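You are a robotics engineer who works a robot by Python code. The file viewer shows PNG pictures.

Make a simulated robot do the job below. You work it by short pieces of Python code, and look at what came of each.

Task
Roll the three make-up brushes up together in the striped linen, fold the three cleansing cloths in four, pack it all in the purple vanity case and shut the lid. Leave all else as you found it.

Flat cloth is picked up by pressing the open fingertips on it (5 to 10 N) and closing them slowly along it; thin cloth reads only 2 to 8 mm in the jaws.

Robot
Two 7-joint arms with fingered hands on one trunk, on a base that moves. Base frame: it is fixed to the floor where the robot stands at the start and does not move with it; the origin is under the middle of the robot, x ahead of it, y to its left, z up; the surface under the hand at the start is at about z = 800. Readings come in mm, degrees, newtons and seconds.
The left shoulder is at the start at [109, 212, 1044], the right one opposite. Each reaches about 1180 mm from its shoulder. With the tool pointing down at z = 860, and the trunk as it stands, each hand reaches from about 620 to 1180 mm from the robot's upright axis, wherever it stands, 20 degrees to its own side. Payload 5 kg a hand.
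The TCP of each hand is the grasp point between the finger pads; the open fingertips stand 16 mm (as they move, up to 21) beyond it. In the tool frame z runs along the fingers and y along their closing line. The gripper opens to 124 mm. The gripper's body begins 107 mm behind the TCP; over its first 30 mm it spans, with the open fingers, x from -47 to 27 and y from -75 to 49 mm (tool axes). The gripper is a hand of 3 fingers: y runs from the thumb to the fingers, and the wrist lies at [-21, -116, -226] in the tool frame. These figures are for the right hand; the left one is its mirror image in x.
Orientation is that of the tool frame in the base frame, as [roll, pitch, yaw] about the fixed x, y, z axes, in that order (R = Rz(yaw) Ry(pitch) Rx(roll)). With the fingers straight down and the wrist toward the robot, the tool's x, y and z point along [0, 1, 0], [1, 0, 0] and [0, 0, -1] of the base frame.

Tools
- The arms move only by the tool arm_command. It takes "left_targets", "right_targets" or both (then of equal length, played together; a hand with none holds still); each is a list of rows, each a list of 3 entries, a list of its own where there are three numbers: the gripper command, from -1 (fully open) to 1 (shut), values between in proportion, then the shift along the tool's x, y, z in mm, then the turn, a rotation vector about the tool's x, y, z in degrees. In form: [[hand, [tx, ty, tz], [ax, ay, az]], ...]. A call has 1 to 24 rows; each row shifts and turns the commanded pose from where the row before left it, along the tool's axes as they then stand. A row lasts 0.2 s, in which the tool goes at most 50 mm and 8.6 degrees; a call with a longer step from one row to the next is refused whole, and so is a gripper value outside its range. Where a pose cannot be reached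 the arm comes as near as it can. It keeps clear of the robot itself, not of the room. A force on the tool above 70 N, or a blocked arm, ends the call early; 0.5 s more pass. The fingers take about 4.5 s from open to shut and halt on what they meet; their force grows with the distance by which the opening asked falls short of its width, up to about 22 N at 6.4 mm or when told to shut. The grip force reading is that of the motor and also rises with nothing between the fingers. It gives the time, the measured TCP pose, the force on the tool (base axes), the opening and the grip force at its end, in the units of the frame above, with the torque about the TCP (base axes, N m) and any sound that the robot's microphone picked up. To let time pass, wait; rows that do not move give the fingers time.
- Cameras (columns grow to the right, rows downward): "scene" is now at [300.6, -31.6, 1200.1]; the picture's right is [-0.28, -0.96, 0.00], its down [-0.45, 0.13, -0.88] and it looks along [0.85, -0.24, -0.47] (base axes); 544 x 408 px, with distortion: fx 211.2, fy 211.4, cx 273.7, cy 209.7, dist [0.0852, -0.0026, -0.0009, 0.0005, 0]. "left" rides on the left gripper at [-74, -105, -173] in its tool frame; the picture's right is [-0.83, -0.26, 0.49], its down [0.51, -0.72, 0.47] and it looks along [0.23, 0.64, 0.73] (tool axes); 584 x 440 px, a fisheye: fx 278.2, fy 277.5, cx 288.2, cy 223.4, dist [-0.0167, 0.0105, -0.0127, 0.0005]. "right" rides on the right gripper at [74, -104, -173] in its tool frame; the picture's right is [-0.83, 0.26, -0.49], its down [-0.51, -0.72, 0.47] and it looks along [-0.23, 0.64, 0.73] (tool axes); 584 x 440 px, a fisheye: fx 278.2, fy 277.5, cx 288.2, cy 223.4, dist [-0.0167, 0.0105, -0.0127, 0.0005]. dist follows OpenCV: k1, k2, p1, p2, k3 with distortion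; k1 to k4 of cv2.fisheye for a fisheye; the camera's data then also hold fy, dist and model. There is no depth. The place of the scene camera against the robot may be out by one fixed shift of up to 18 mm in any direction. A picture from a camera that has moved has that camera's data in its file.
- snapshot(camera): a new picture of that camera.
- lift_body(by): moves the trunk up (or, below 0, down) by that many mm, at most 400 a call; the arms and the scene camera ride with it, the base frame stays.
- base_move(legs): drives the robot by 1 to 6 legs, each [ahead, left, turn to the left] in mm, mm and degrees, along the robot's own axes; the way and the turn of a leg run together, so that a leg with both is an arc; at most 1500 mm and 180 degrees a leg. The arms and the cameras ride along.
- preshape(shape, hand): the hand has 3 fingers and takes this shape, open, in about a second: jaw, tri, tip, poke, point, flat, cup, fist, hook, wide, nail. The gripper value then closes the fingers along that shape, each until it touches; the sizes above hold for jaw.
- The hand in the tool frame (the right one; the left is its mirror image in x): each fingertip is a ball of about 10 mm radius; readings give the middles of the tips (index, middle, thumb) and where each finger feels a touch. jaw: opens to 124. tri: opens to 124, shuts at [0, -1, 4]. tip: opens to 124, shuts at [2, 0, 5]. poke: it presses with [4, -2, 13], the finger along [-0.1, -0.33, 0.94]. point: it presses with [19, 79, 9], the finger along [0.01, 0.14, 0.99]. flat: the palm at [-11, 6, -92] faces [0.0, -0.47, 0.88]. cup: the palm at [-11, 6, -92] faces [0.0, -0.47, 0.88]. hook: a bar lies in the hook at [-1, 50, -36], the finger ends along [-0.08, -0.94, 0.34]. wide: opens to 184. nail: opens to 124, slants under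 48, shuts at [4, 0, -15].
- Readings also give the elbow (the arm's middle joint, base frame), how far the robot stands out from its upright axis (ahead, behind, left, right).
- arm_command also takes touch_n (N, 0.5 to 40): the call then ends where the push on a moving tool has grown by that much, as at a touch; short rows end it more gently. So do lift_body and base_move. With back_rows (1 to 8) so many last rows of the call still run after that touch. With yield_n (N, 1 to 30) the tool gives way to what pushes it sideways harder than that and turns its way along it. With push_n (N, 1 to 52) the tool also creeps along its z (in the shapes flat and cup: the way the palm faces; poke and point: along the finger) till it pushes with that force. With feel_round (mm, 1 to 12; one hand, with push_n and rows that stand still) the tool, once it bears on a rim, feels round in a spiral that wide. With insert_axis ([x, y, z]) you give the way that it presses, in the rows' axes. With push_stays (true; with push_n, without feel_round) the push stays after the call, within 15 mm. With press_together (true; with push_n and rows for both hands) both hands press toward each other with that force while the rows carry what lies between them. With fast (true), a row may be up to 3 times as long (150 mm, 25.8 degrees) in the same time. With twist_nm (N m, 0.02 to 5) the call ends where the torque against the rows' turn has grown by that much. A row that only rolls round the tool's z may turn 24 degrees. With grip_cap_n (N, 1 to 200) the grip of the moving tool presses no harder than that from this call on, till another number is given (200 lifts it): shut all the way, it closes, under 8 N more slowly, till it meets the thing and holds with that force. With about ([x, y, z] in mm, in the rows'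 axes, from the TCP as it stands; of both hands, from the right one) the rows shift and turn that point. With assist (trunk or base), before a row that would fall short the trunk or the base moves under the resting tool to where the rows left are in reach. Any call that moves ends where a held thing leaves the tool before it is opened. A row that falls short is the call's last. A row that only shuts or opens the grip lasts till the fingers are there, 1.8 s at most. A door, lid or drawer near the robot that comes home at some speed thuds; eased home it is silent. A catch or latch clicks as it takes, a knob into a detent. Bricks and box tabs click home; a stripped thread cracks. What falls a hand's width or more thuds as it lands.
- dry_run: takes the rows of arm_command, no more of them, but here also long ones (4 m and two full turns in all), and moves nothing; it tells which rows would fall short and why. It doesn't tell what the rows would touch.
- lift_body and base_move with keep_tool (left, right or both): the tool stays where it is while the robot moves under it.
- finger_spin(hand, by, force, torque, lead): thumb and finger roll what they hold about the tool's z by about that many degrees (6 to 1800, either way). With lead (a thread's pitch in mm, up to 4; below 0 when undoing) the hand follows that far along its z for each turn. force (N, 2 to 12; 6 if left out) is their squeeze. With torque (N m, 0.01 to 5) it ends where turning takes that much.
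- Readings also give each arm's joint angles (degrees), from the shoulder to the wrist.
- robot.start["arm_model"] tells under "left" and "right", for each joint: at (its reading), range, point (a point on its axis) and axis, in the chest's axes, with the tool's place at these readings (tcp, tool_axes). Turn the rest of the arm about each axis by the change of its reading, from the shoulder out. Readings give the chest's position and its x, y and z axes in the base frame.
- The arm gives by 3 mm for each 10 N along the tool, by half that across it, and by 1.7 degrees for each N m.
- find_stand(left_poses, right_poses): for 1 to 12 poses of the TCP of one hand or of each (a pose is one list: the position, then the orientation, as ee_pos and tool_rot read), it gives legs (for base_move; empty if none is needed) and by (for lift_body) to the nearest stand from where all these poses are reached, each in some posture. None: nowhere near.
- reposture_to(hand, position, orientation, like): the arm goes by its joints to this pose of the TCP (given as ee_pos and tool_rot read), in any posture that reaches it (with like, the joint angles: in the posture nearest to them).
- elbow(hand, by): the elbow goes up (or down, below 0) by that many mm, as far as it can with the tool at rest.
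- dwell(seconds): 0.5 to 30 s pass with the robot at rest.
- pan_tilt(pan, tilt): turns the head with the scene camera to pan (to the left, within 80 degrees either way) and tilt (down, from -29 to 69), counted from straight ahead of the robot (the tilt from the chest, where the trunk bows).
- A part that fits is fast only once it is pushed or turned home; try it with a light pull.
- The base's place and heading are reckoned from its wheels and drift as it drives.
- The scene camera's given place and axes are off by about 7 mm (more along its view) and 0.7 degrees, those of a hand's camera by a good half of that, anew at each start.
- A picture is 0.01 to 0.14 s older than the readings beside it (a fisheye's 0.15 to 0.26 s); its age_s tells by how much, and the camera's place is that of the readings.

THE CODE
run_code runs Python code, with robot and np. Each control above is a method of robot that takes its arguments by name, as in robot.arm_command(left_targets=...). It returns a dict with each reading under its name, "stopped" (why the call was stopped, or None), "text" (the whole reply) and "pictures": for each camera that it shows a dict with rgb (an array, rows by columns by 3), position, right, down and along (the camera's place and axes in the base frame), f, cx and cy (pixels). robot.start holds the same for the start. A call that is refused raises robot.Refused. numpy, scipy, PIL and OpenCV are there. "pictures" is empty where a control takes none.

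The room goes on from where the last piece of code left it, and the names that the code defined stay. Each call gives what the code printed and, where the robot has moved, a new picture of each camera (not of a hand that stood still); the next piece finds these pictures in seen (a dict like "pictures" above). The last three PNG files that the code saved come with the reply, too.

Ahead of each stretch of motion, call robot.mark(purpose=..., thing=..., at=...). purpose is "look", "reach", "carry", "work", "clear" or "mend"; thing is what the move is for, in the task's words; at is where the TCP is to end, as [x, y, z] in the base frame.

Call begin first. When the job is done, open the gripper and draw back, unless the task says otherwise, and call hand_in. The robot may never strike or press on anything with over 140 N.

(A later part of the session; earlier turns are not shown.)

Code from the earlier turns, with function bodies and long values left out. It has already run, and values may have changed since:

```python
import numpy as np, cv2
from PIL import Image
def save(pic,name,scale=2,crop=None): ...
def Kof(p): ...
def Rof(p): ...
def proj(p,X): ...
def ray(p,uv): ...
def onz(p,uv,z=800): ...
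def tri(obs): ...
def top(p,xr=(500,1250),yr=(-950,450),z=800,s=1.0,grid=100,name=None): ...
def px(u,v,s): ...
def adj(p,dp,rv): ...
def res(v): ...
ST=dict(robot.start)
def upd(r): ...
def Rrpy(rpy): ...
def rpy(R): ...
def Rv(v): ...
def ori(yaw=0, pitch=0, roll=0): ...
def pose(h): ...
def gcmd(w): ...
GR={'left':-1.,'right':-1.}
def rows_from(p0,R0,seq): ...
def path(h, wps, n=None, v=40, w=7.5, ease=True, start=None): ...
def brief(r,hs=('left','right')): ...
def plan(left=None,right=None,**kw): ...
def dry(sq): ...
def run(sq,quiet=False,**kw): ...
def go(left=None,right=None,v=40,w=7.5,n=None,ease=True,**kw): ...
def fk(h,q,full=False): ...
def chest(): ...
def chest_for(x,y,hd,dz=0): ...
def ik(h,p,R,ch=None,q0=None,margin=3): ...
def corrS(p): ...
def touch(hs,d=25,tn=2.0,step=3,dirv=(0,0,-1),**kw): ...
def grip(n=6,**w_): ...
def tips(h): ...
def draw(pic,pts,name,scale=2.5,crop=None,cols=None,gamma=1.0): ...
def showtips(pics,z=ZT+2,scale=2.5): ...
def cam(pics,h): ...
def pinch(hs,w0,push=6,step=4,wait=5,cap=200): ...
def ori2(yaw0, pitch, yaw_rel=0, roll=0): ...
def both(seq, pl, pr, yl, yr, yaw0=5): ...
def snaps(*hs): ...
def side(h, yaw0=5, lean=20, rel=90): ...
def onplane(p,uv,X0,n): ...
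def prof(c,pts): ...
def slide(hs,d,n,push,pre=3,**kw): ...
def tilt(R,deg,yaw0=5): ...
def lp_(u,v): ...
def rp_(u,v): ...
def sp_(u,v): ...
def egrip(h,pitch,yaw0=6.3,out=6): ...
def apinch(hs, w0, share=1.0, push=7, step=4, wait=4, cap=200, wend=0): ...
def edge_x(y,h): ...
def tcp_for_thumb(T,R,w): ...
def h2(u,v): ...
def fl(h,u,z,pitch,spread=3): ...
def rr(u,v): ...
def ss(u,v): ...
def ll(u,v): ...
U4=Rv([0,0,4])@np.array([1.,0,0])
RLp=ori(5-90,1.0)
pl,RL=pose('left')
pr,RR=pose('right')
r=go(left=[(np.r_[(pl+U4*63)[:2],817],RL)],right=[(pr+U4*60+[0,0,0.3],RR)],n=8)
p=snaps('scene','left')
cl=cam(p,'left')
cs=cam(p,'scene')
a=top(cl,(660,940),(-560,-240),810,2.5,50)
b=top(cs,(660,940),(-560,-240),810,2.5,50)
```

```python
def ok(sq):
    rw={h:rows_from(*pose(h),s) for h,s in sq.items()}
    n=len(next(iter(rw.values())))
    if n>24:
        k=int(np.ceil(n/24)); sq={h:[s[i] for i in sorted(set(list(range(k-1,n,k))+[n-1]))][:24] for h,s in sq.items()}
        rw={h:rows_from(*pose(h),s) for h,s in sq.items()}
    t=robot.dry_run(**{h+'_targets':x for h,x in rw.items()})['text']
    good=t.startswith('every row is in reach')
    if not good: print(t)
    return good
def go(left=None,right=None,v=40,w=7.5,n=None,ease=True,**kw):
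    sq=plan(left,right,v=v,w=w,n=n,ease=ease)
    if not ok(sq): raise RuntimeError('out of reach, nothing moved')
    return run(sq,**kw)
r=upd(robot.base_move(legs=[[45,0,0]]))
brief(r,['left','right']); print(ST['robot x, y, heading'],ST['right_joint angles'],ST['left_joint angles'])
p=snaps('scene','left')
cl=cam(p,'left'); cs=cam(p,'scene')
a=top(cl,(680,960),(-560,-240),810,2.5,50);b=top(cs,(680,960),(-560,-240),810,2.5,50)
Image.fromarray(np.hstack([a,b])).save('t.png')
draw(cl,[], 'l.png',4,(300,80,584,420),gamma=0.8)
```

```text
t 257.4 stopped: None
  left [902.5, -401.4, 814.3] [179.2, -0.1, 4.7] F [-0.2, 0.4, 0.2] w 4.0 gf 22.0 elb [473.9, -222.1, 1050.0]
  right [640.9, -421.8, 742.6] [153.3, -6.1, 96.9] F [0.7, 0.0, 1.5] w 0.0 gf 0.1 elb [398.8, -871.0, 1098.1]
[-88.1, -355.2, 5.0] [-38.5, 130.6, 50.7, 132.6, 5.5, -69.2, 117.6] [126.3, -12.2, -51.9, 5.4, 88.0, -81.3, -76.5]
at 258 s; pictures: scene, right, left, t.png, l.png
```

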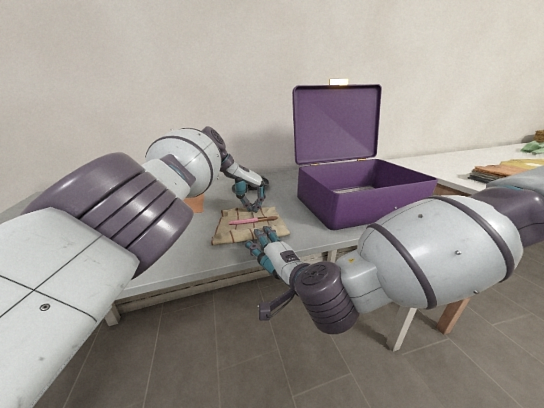

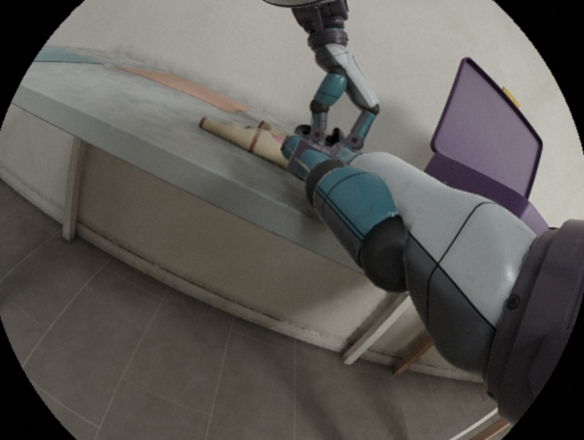

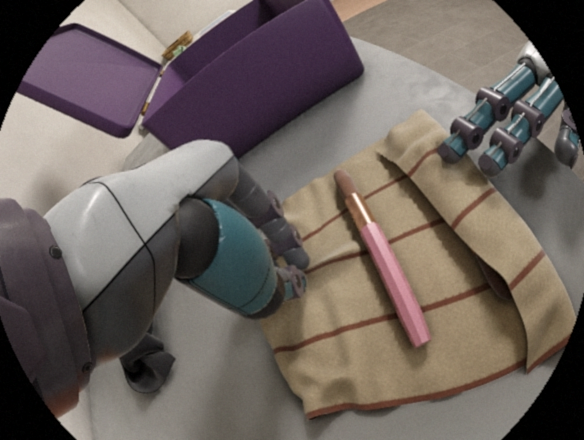

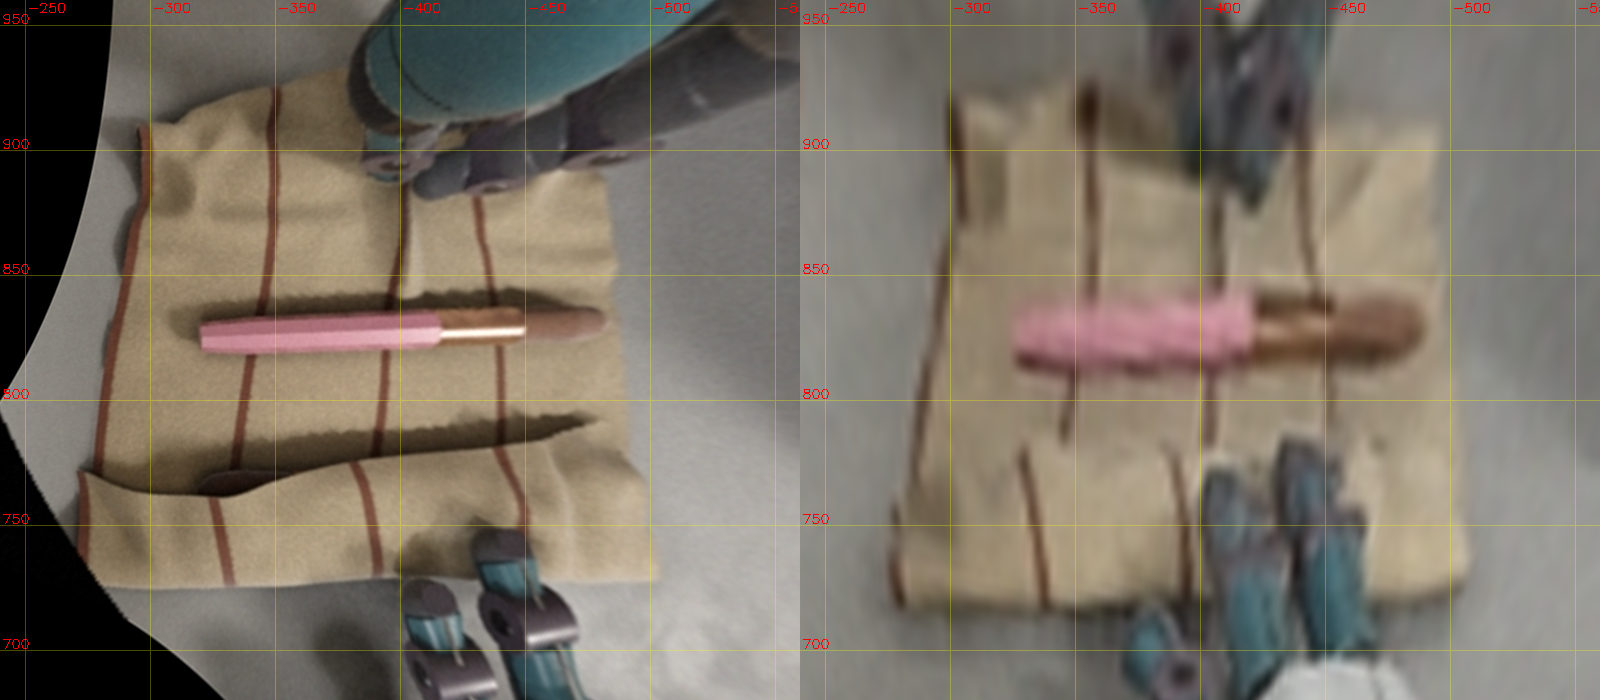

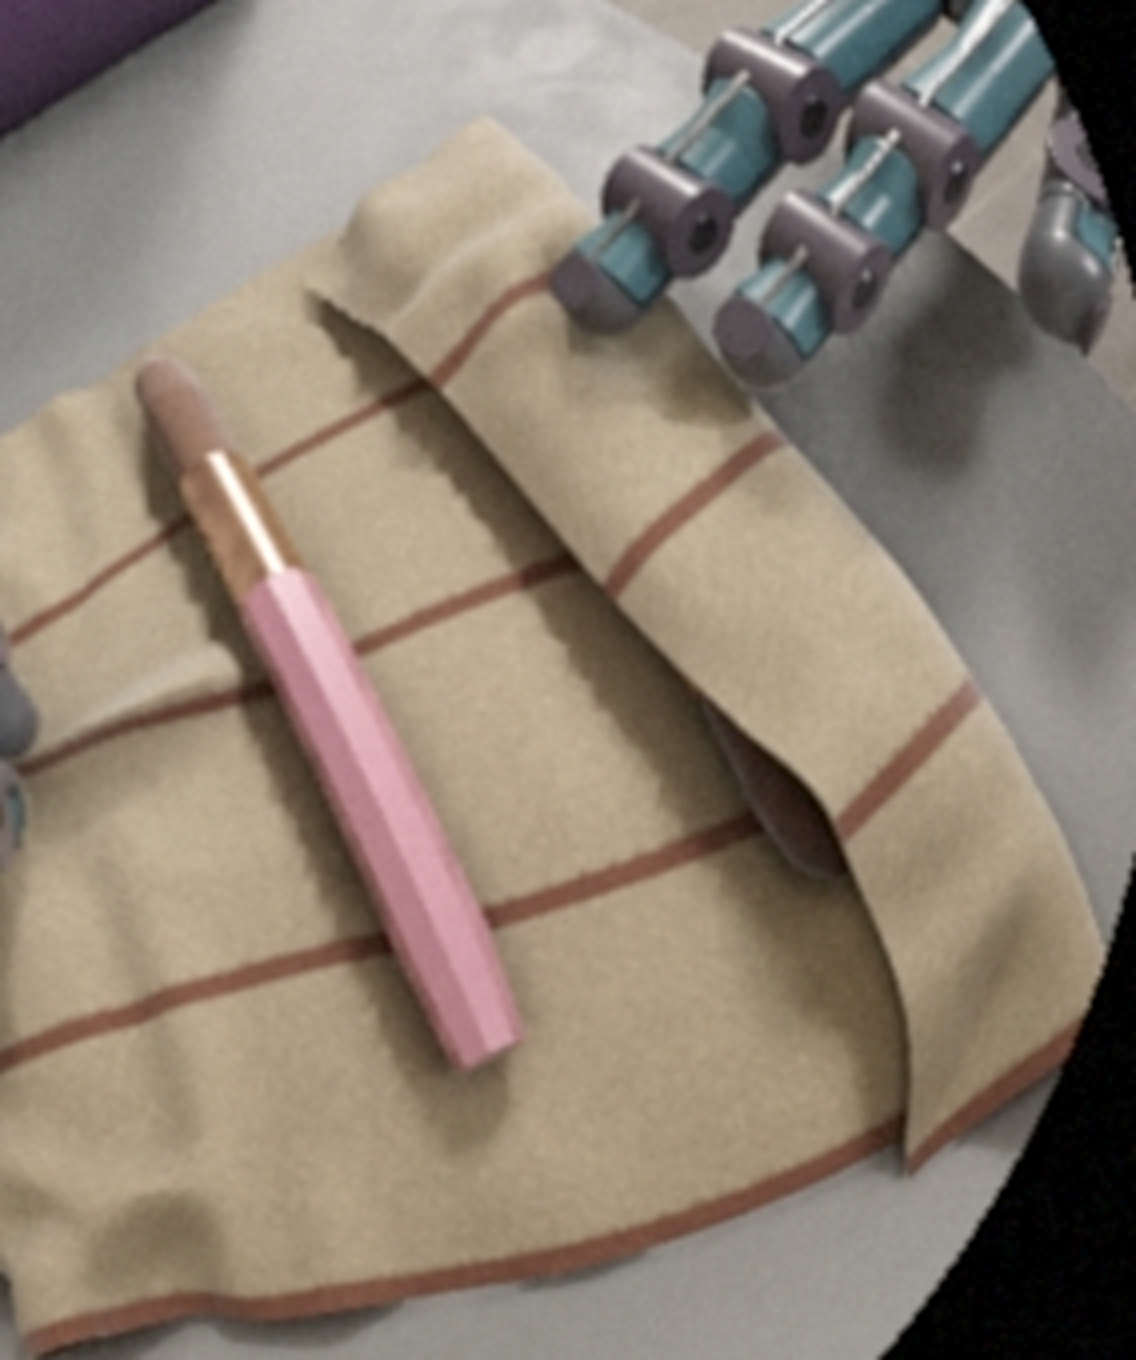

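```python
pl,RL=pose('left')
RLh=ori(6.8-90,1.5)
sq={'left':[(np.array([pl[0]-1,pl[1],813]),RL,gcmd(w)) for w in(12,18,24,30,36,42,46)]}
if ok(sq): r=run(sq)
r=go(left=[([pl[0]-8,pl[1]+1,819],RL,gcmd(79)),([872,-396,819],RLh)],n=6)
print(tips('left'))
r=go(left=[([855,-396,816],RLh),([812,-397.5,816],RLh)],v=8,w=3)
print(tips('left'))
p=snaps('scene','left')
cl=cam(p,'left'); cs=cam(p,'scene')
a=top(cl,(680,960),(-560,-240),810,2.5,50);b=top(cs,(680,960),(-560,-240),810,2.5,50)
Image.fromarray(np.hstack([a,b])).save('t.png')
draw(cl,[], 'l.png',4,(220,100,504,440),gamma=0.8)
```

```text
t 260.8 stopped: None
  left [901.4, -401.5, 813.7] [179.1, -0.1, 4.7] F [-0.2, 0.1, 0.0] w 45.5 gf 0.1 elb [479.1, -193.3, 1026.9]
t 262.6 stopped: None
  left [872.0, -395.9, 819.0] [178.4, 0.0, 6.8] F [0.1, 0.5, 0.2] w 76.7 gf 0.2 elb [476.2, -100.9, 973.1]
[[ 868.7 -446.1  815.3]
 [ 893.7 -443.   815.5]
 [ 867.  -346.6  814.5]]
t 264.8 stopped: None
  left [811.8, -397.1, 815.6] [178.5, -0.1, 6.8] F [0.4, 0.0, 0.5] w 76.8 gf 0.1 elb [459.1, -35.9, 935.1]
[[ 808.5 -447.3  811.8]
 [ 833.5 -444.2  812. ]
 [ 806.4 -347.9  811.3]]
at 265 s; pictures: scene, left, t.png, l.png
```

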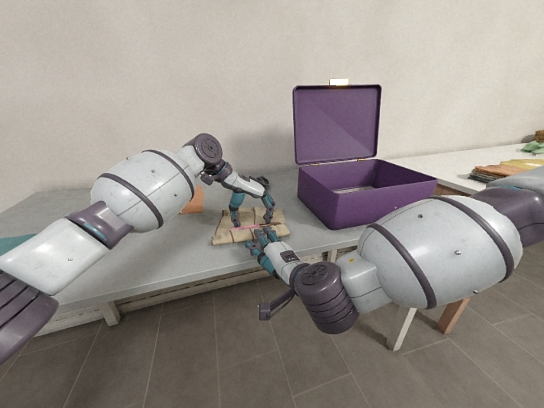

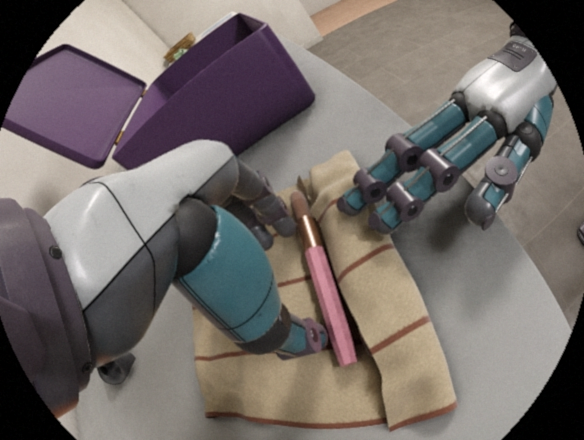

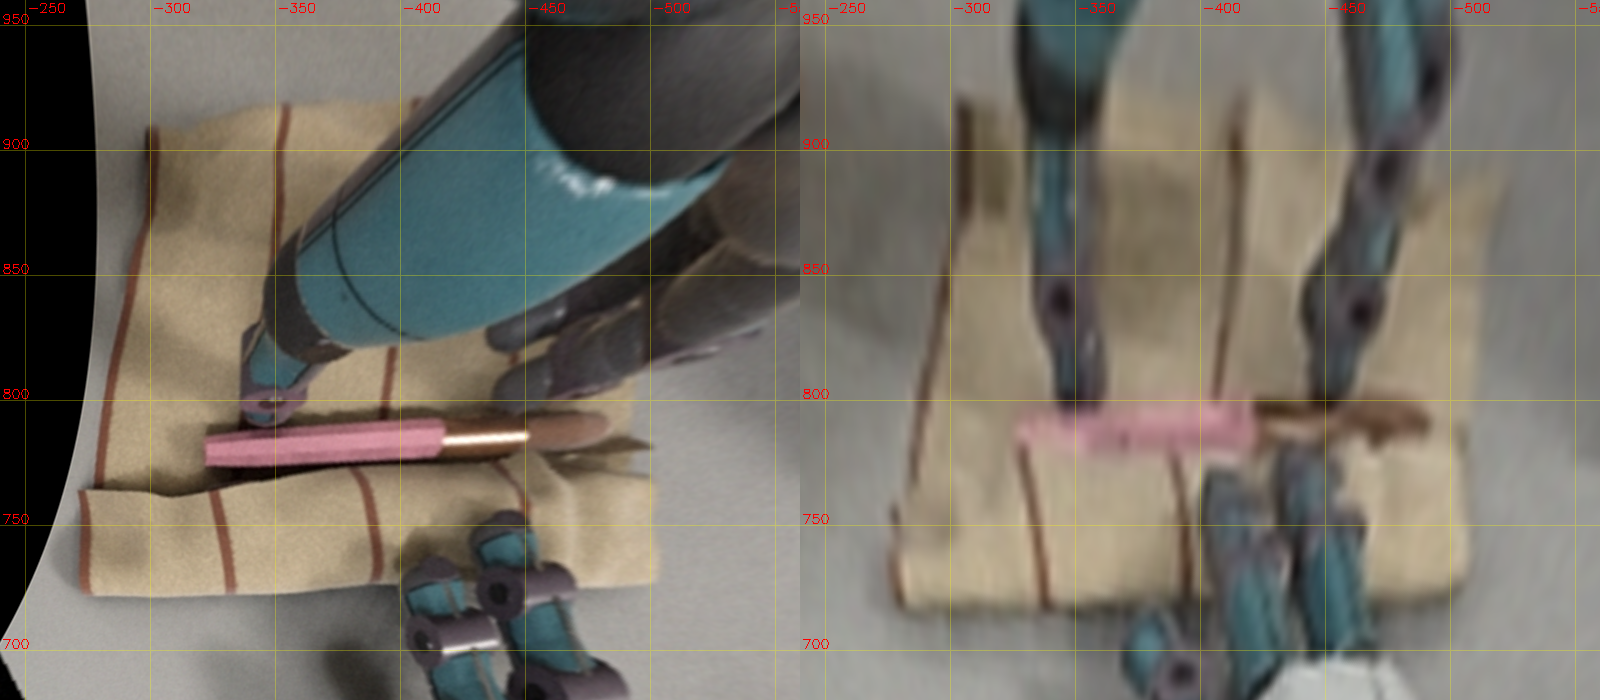

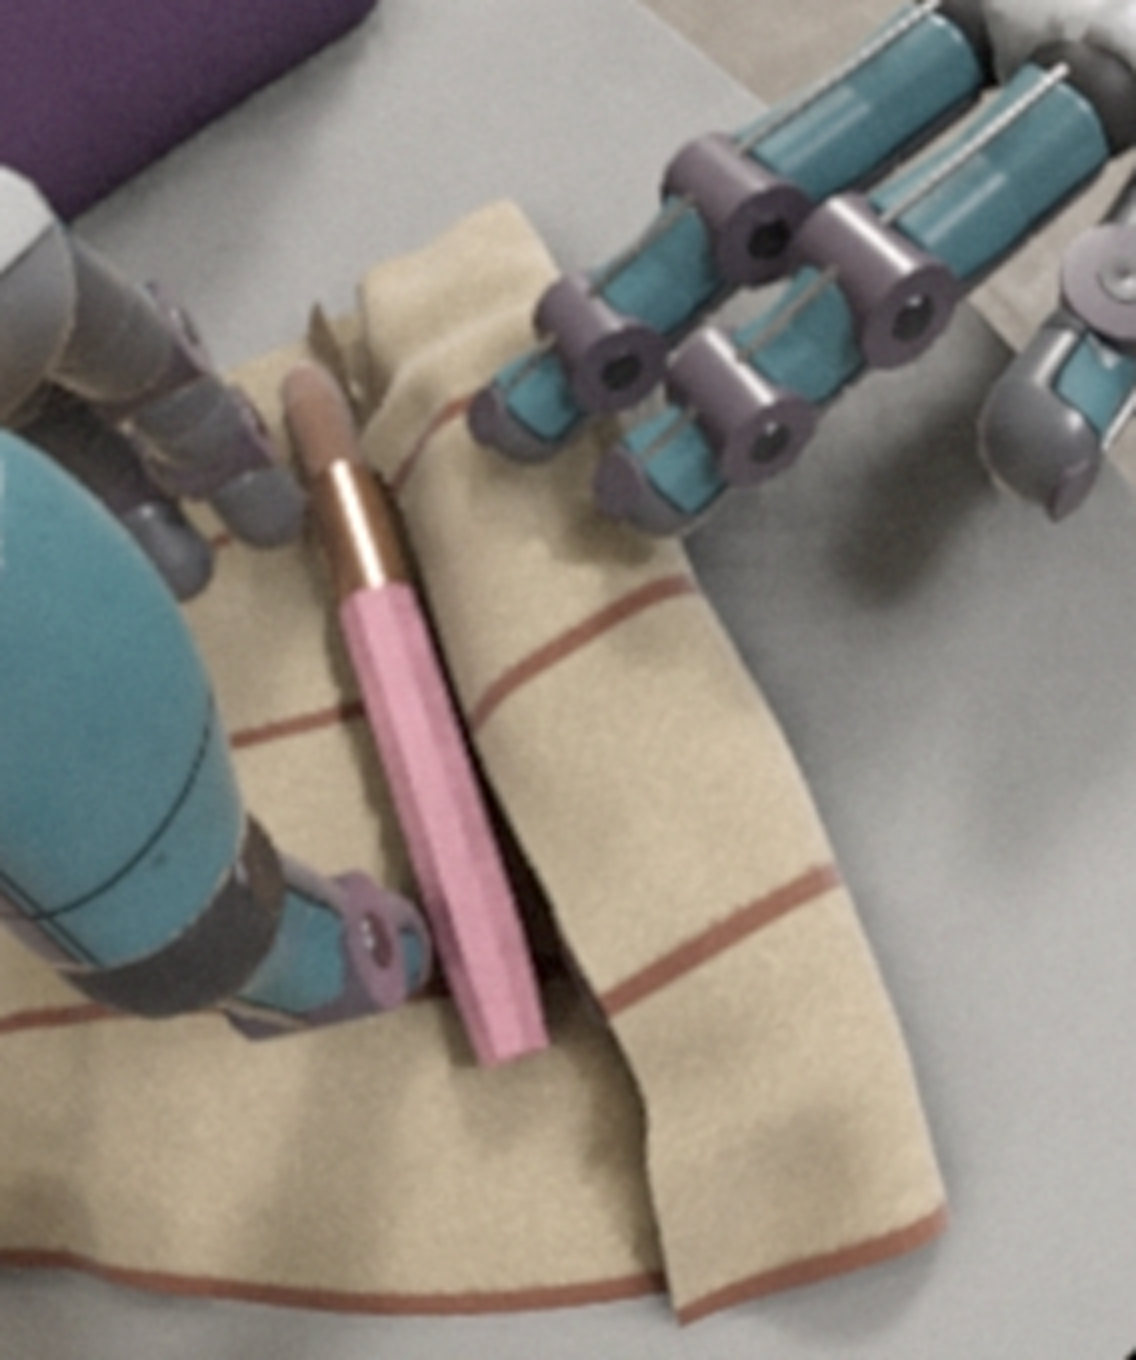

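```python
r=touch('left',d=6,tn=3,step=2)
r=slide(['right'],-U4*12,4,2.0,pre=1)
print(tips('right'),r.get('right_touch'))
p=snaps('scene','left')
cl=cam(p,'left'); cs=cam(p,'scene')
a=top(cl,(680,960),(-560,-240),810,2.5,50);b=top(cs,(680,960),(-560,-240),810,2.5,50)
Image.fromarray(np.hstack([a,b])).save('t.png')
draw(cl,[], 'l.png',4,(220,100,504,440),gamma=0.8)
```

```text
t 266.1 stopped: stopped in row 3 (left hand): the force on the tool changed by as much as was asked; the commanded pose now lies on the row's line, as far along as the tool got
  left [811.3, -397.3, 812.5] [178.6, -0.1, 6.8] F [0.2, -0.2, 0.4] w 76.8 gf 0.1 elb [458.9, -36.1, 933.2]
t 267.6 stopped: None
  right [628.6, -422.1, 742.5] [152.8, -6.0, 97.0] F [0.3, 0.2, 1.1] w 0.0 gf 0.1 elb [398.0, -873.0, 1095.0]
[[ 718.9 -403.8  825.2]
 [ 735.5 -432.5  823.1]
 [ 658.3 -375.5  830.9]] None
at 268 s; pictures: scene, right, left, t.png, l.png
```

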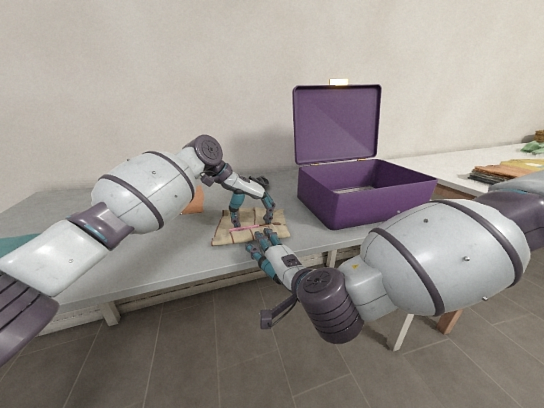

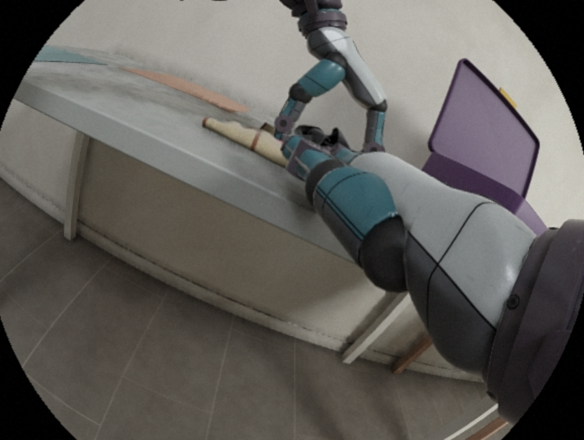

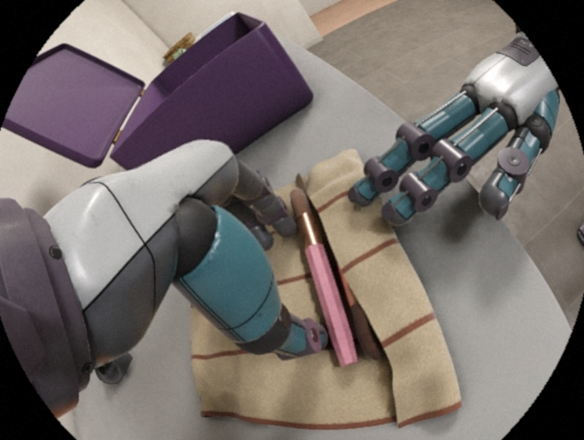

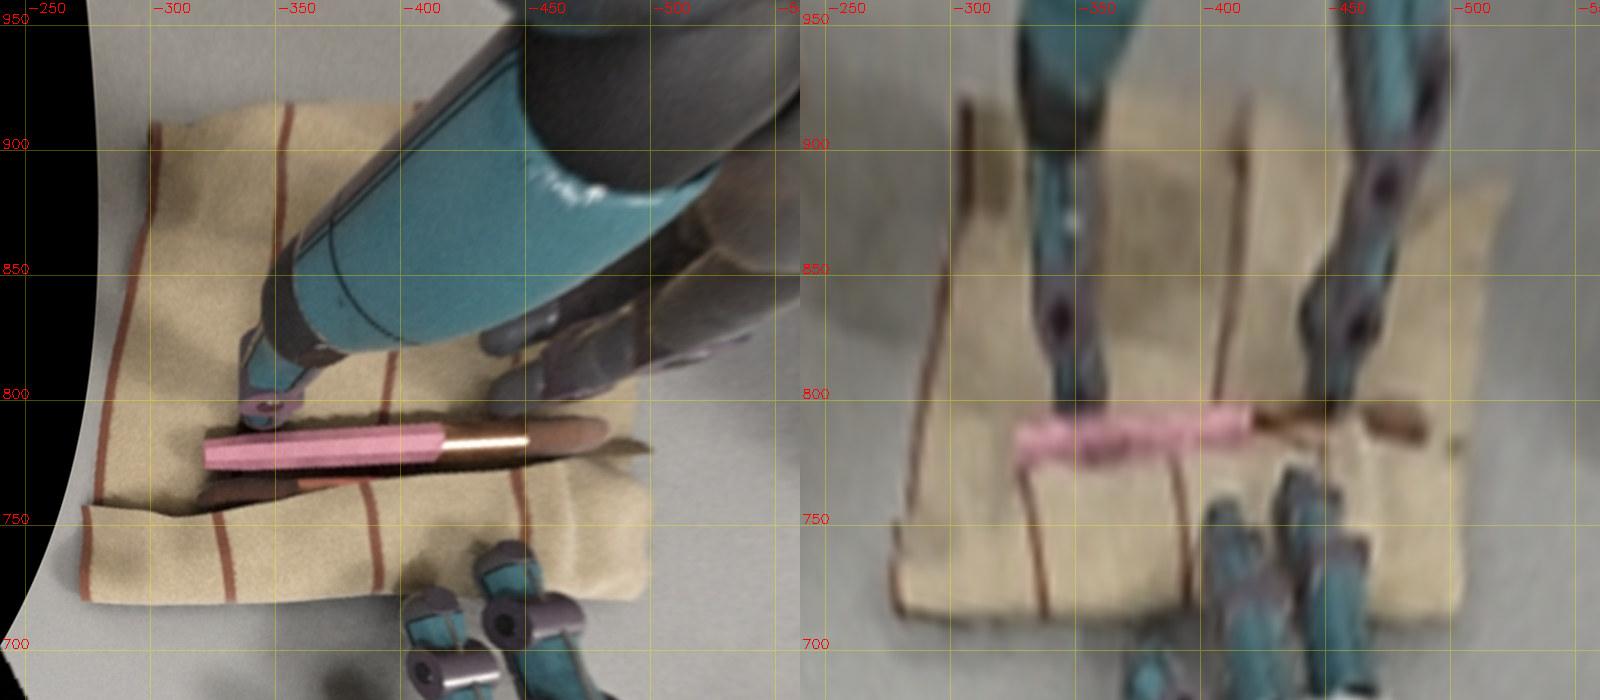

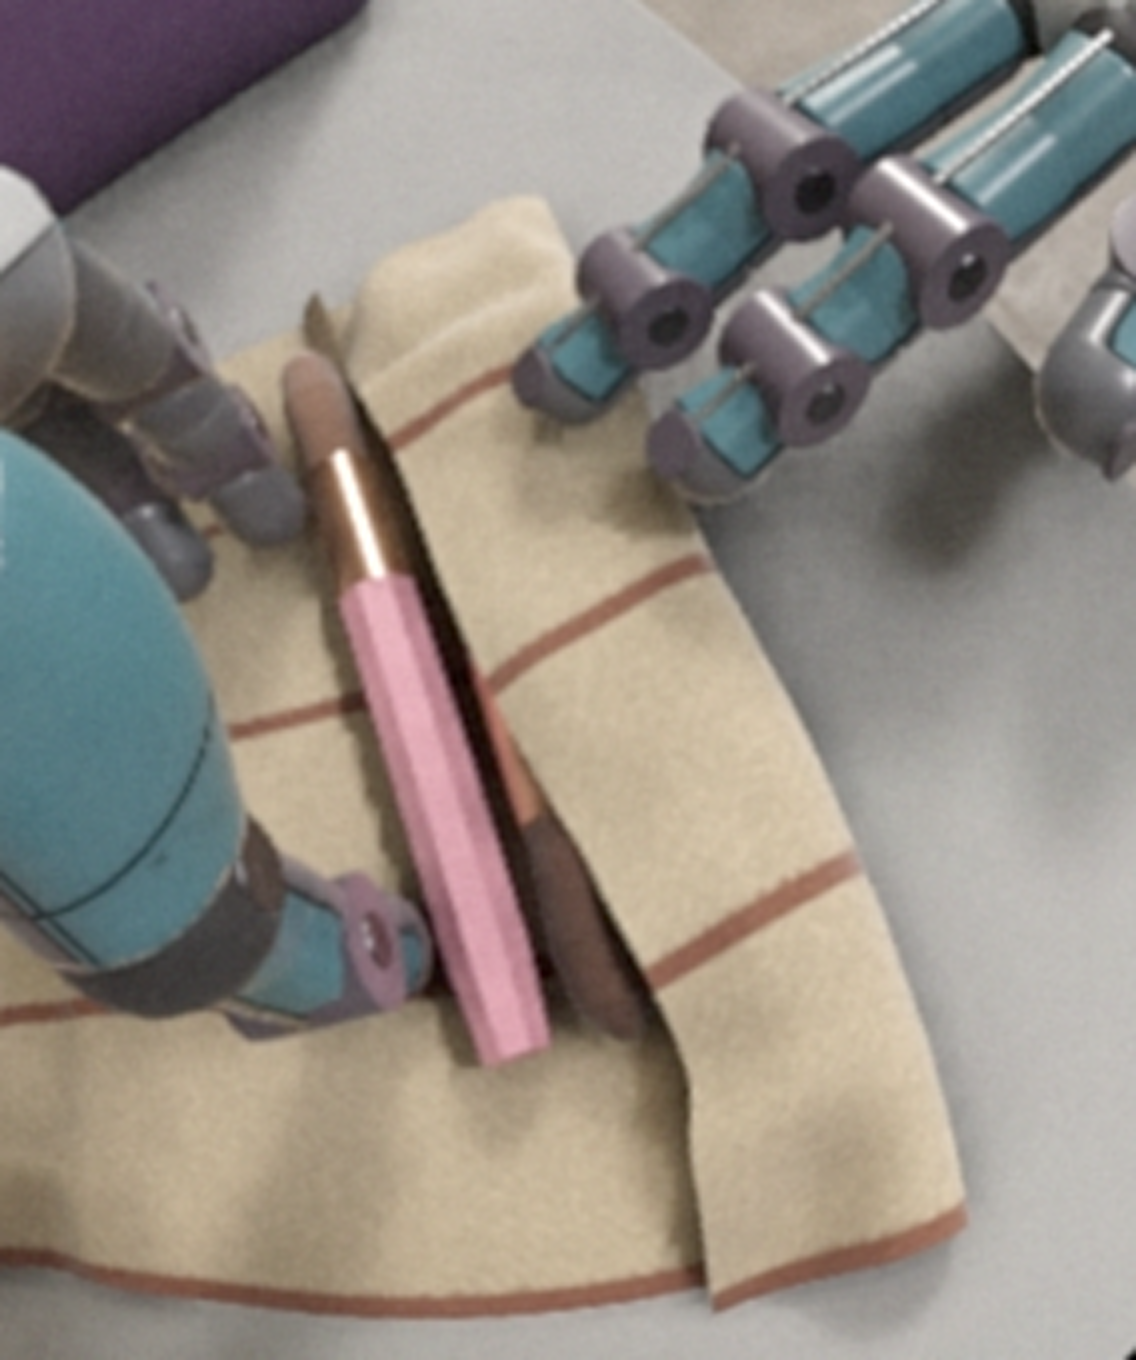

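```python
r=slide(['right'],U4*20,6,1.5,pre=1)
print(tips('right'),r.get('right_touch'))
p=snaps('scene','left')
cl=cam(p,'left'); cs=cam(p,'scene')
a=top(cl,(680,960),(-560,-240),812,2.5,50);b=top(cs,(680,960),(-560,-240),812,2.5,50)
Image.fromarray(np.hstack([a,b])).save('t.png')
draw(cl,[], 'l.png',4,(220,100,504,440),gamma=0.8)
```

```text
t 269.4 stopped: None
  right [649.0, -421.2, 741.8] [152.8, -6.0, 96.8] F [0.3, -0.1, 1.6] w 0.0 gf 0.1 elb [401.2, -868.8, 1096.8]
[[ 739.4 -403.2  824.5]
 [ 756.2 -431.9  819.1]
 [ 678.8 -374.8  830.2]] None
at 270 s; pictures: scene, right, t.png, l.png
```

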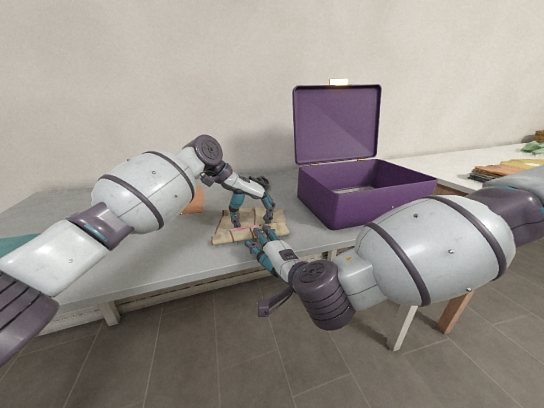

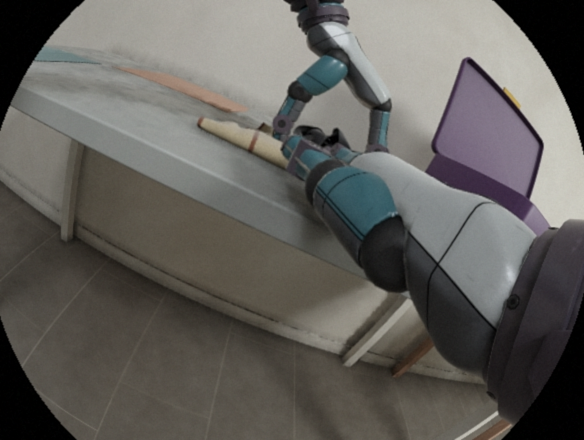

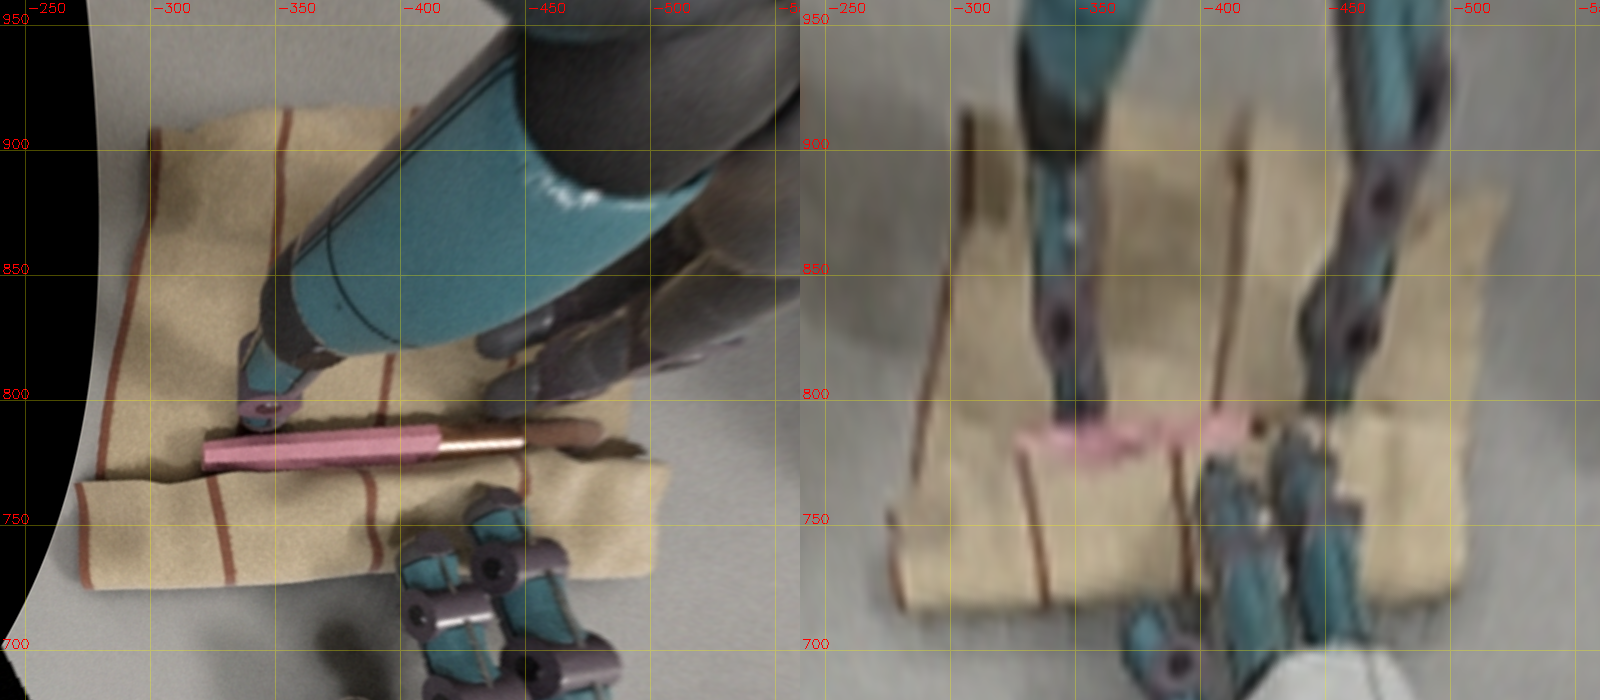

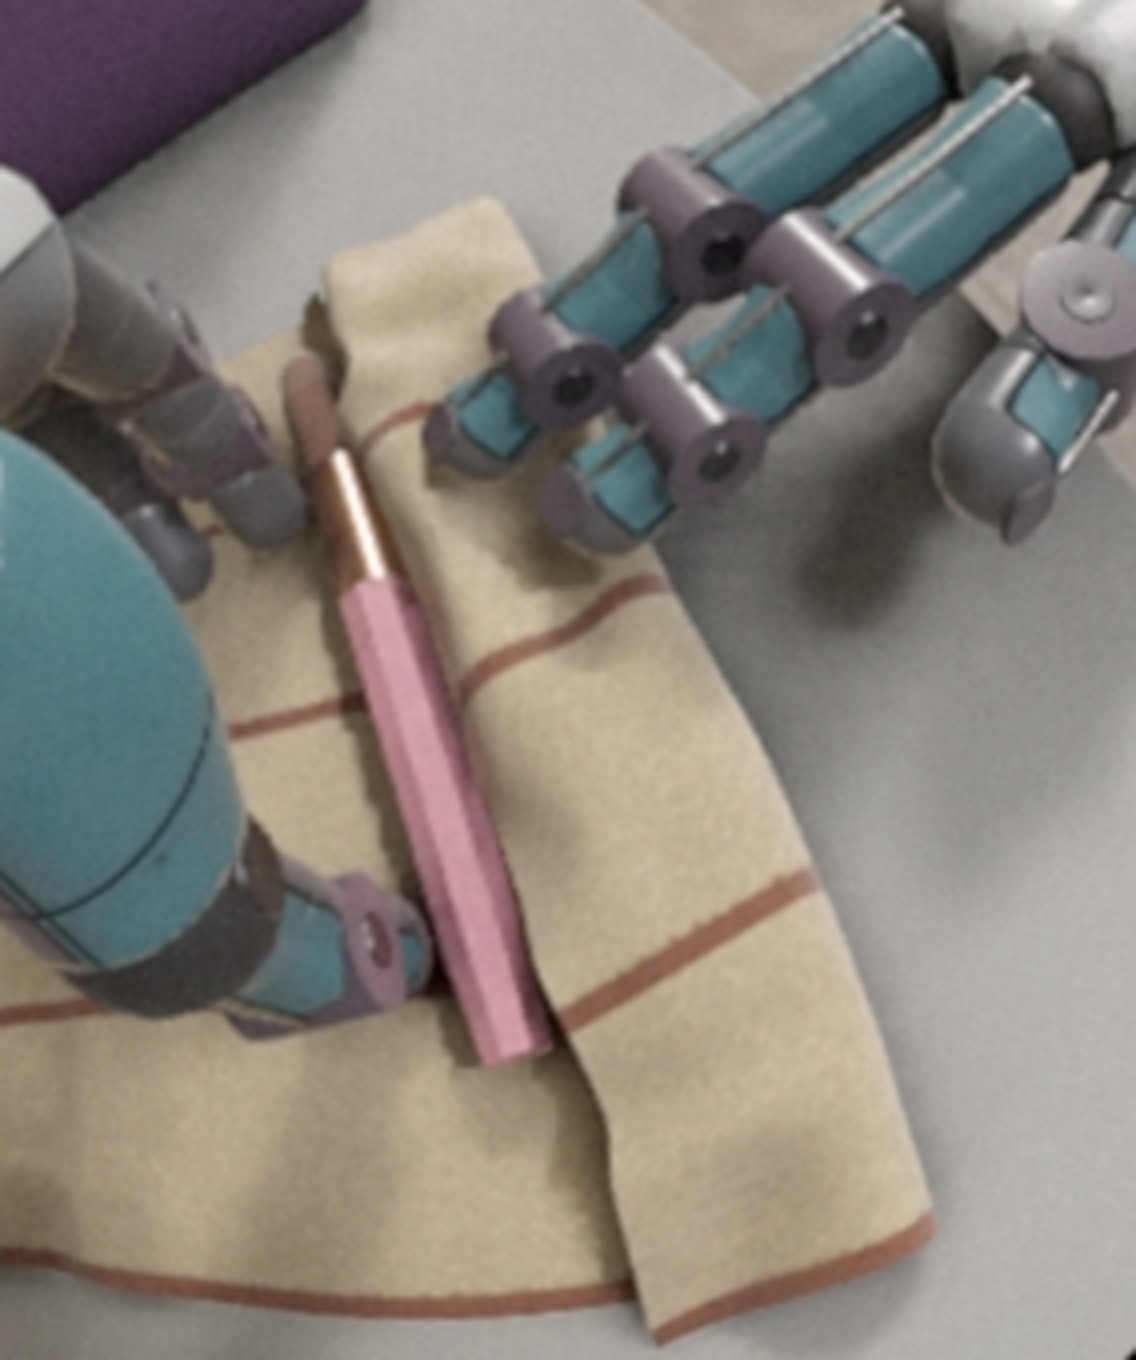

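```python
P=snaps('scene','left','right')
save(P['scene'],'s.png',2)
save(P['left'],'l.png',2)
save(P['right'],'r.png',2)
print(pose('left'),pose('right'))
import inspect
```

```text
(array([ 811.3, -397.4,  812.5]), array([[ 1. ,  0.1,  0. ],
       [ 0.1, -1. , -0. ],
       [ 0. ,  0. , -1. ]])) (array([ 649. , -421.2,  741.8]), array([[-0.1,  0.9,  0.4],
       [ 1. ,  0.1,  0.1],
       [ 0.1,  0.5, -0.9]]))
at 270 s; pictures: s.png, l.png, r.png
```

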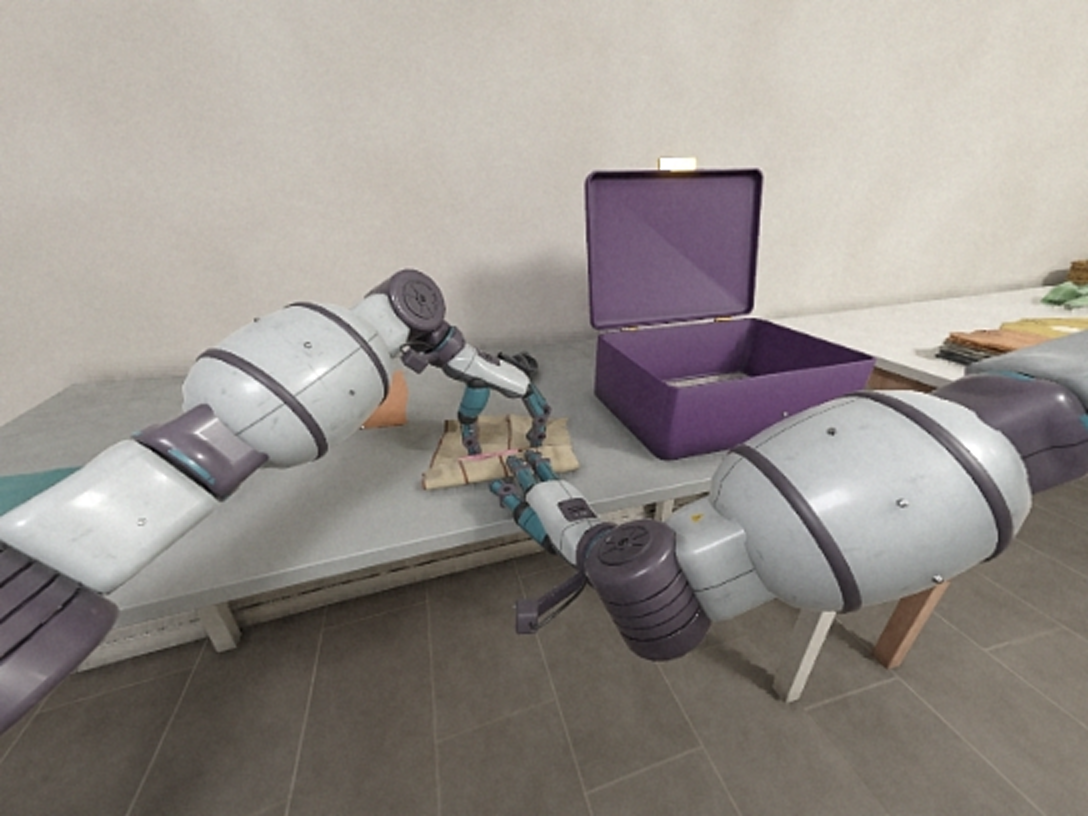

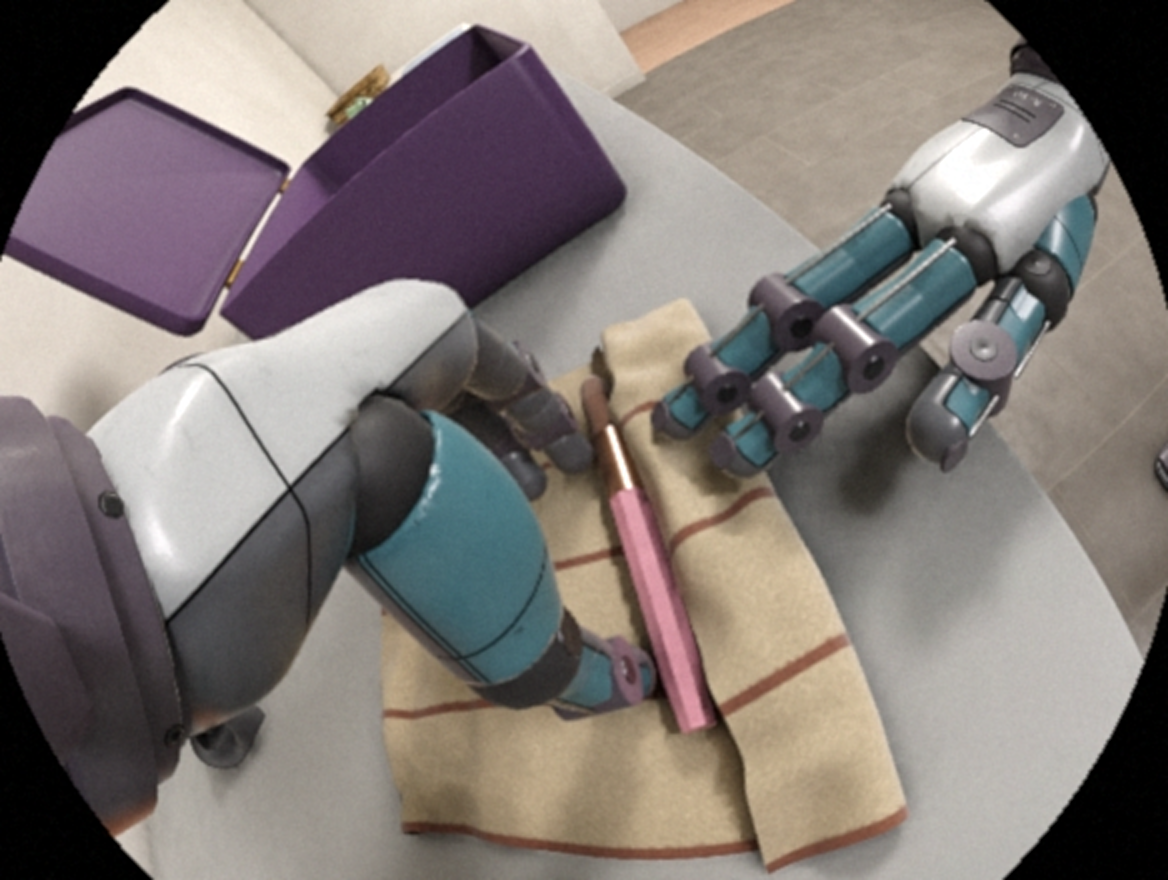

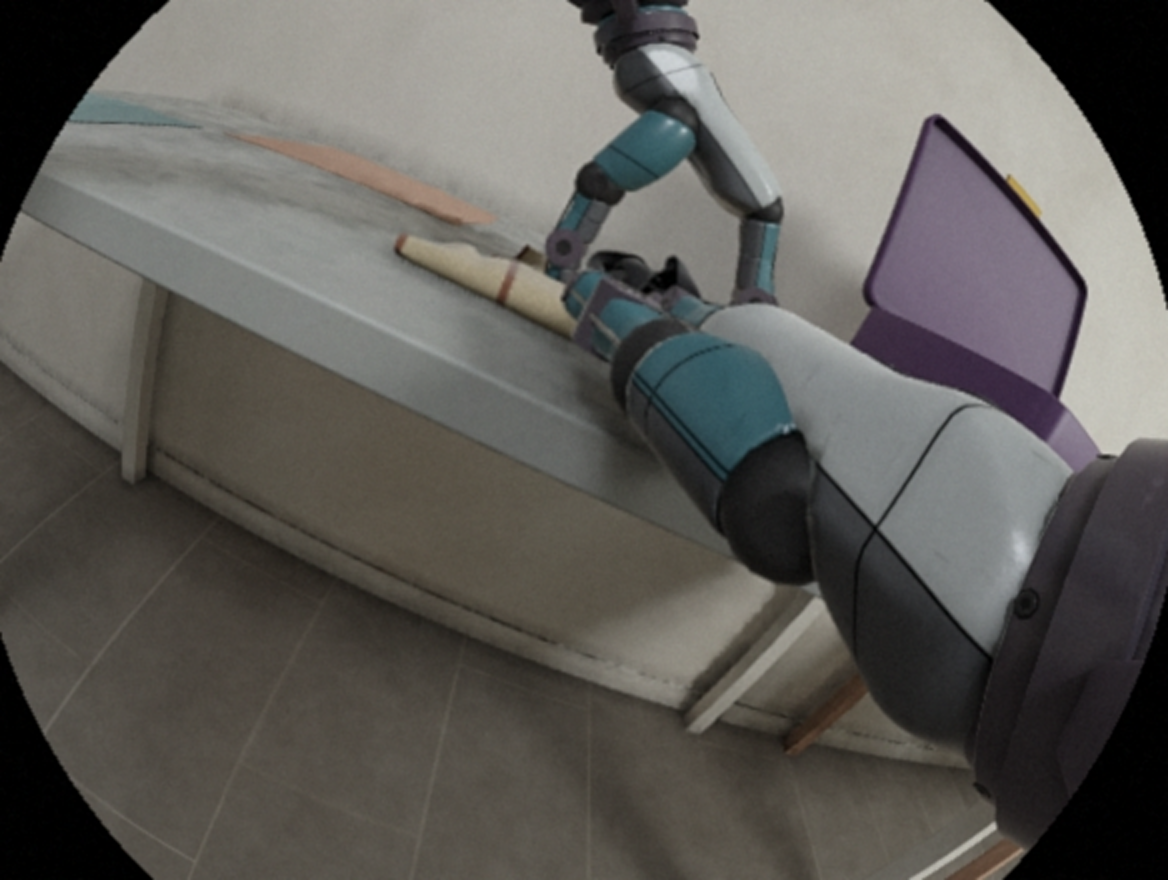

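```python
print(GR)
top(P['left'],(680,960),(-560,-240),z=799,s=3,grid=20,name='t.png');
```

```text
{'left': -0.27419354838709675, 'right': -1.0}
at 270 s; pictures: t.png
```

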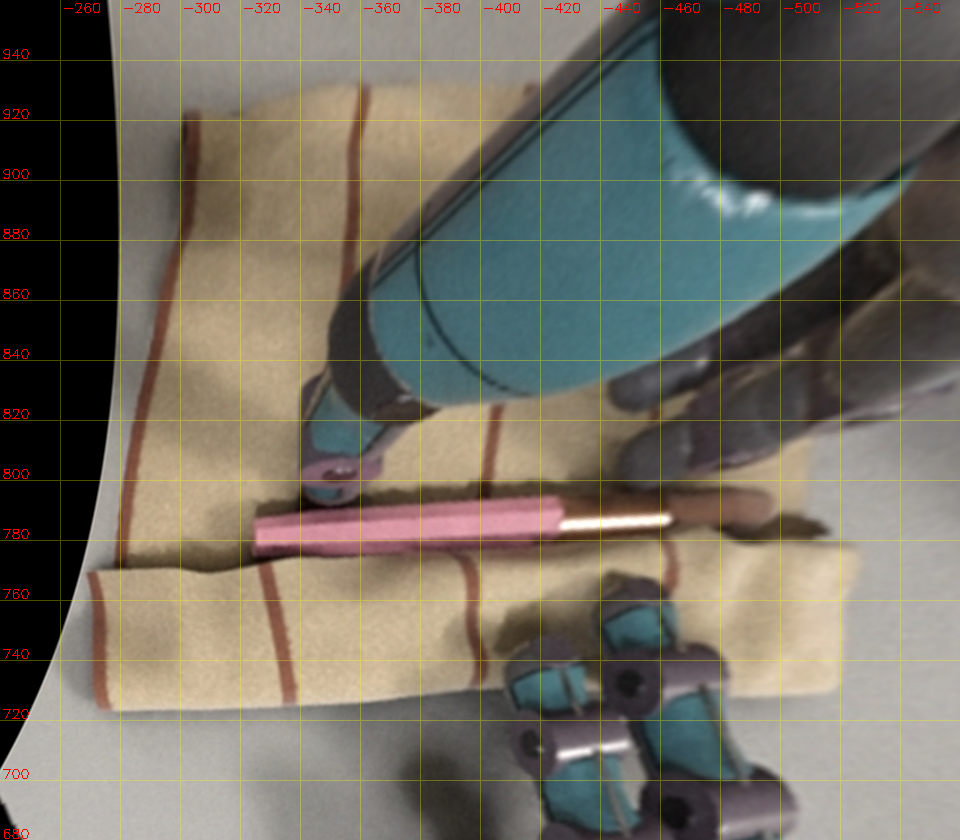

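```python
RL=egrip('left',0,3,8); RR=egrip('right',0,3,8)
pl,Rl=pose('left'); pr,Rr=pose('right')
robot.mark(purpose='reach',thing='striped linen',at=[850,-320,885])
r=go(left=[(pl+[3,1,35],Rl),((850,-315,890),RL,gcmd(44))],right=[(pr+[-2,-2,45],Rr),((735,-500,880),RR)])
r=upd(robot.preshape(shape='jaw',hand='right')); GR['right']=-1
brief(r)
P=snaps('scene','left','right')
save(P['scene'],'s.png',2); save(P['left'],'l.png',2); save(P['right'],'r.png',2)
```

```text
t 272.8 stopped: None
  left [850.2, -315.1, 889.5] [179.9, 8.1, 93.1] F [0.3, -0.1, 0.0] w 44.5 gf 0.1 elb [444.1, 36.9, 968.1]
  right [735.4, -500.1, 879.5] [-179.6, -8.2, 93.1] F [-0.1, 0.1, -0.1] w 0.0 gf 0.1 elb [346.1, -883.0, 1220.1]
t 273.7 stopped: None
  left [850.6, -315.4, 889.7] [179.8, 7.9, 92.9] F [-0.1, 0.1, 0.2] w 44.5 gf 0.1 elb [443.8, 36.1, 967.8]
  right [735.4, -499.9, 879.0] [-179.7, -8.1, 93.2] F [-0.4, -0.3, -0.2] w 117.3 gf 0.0 elb [345.8, -883.0, 1218.9]
at 274 s; pictures: scene, right, left, s.png, l.png, r.png
```

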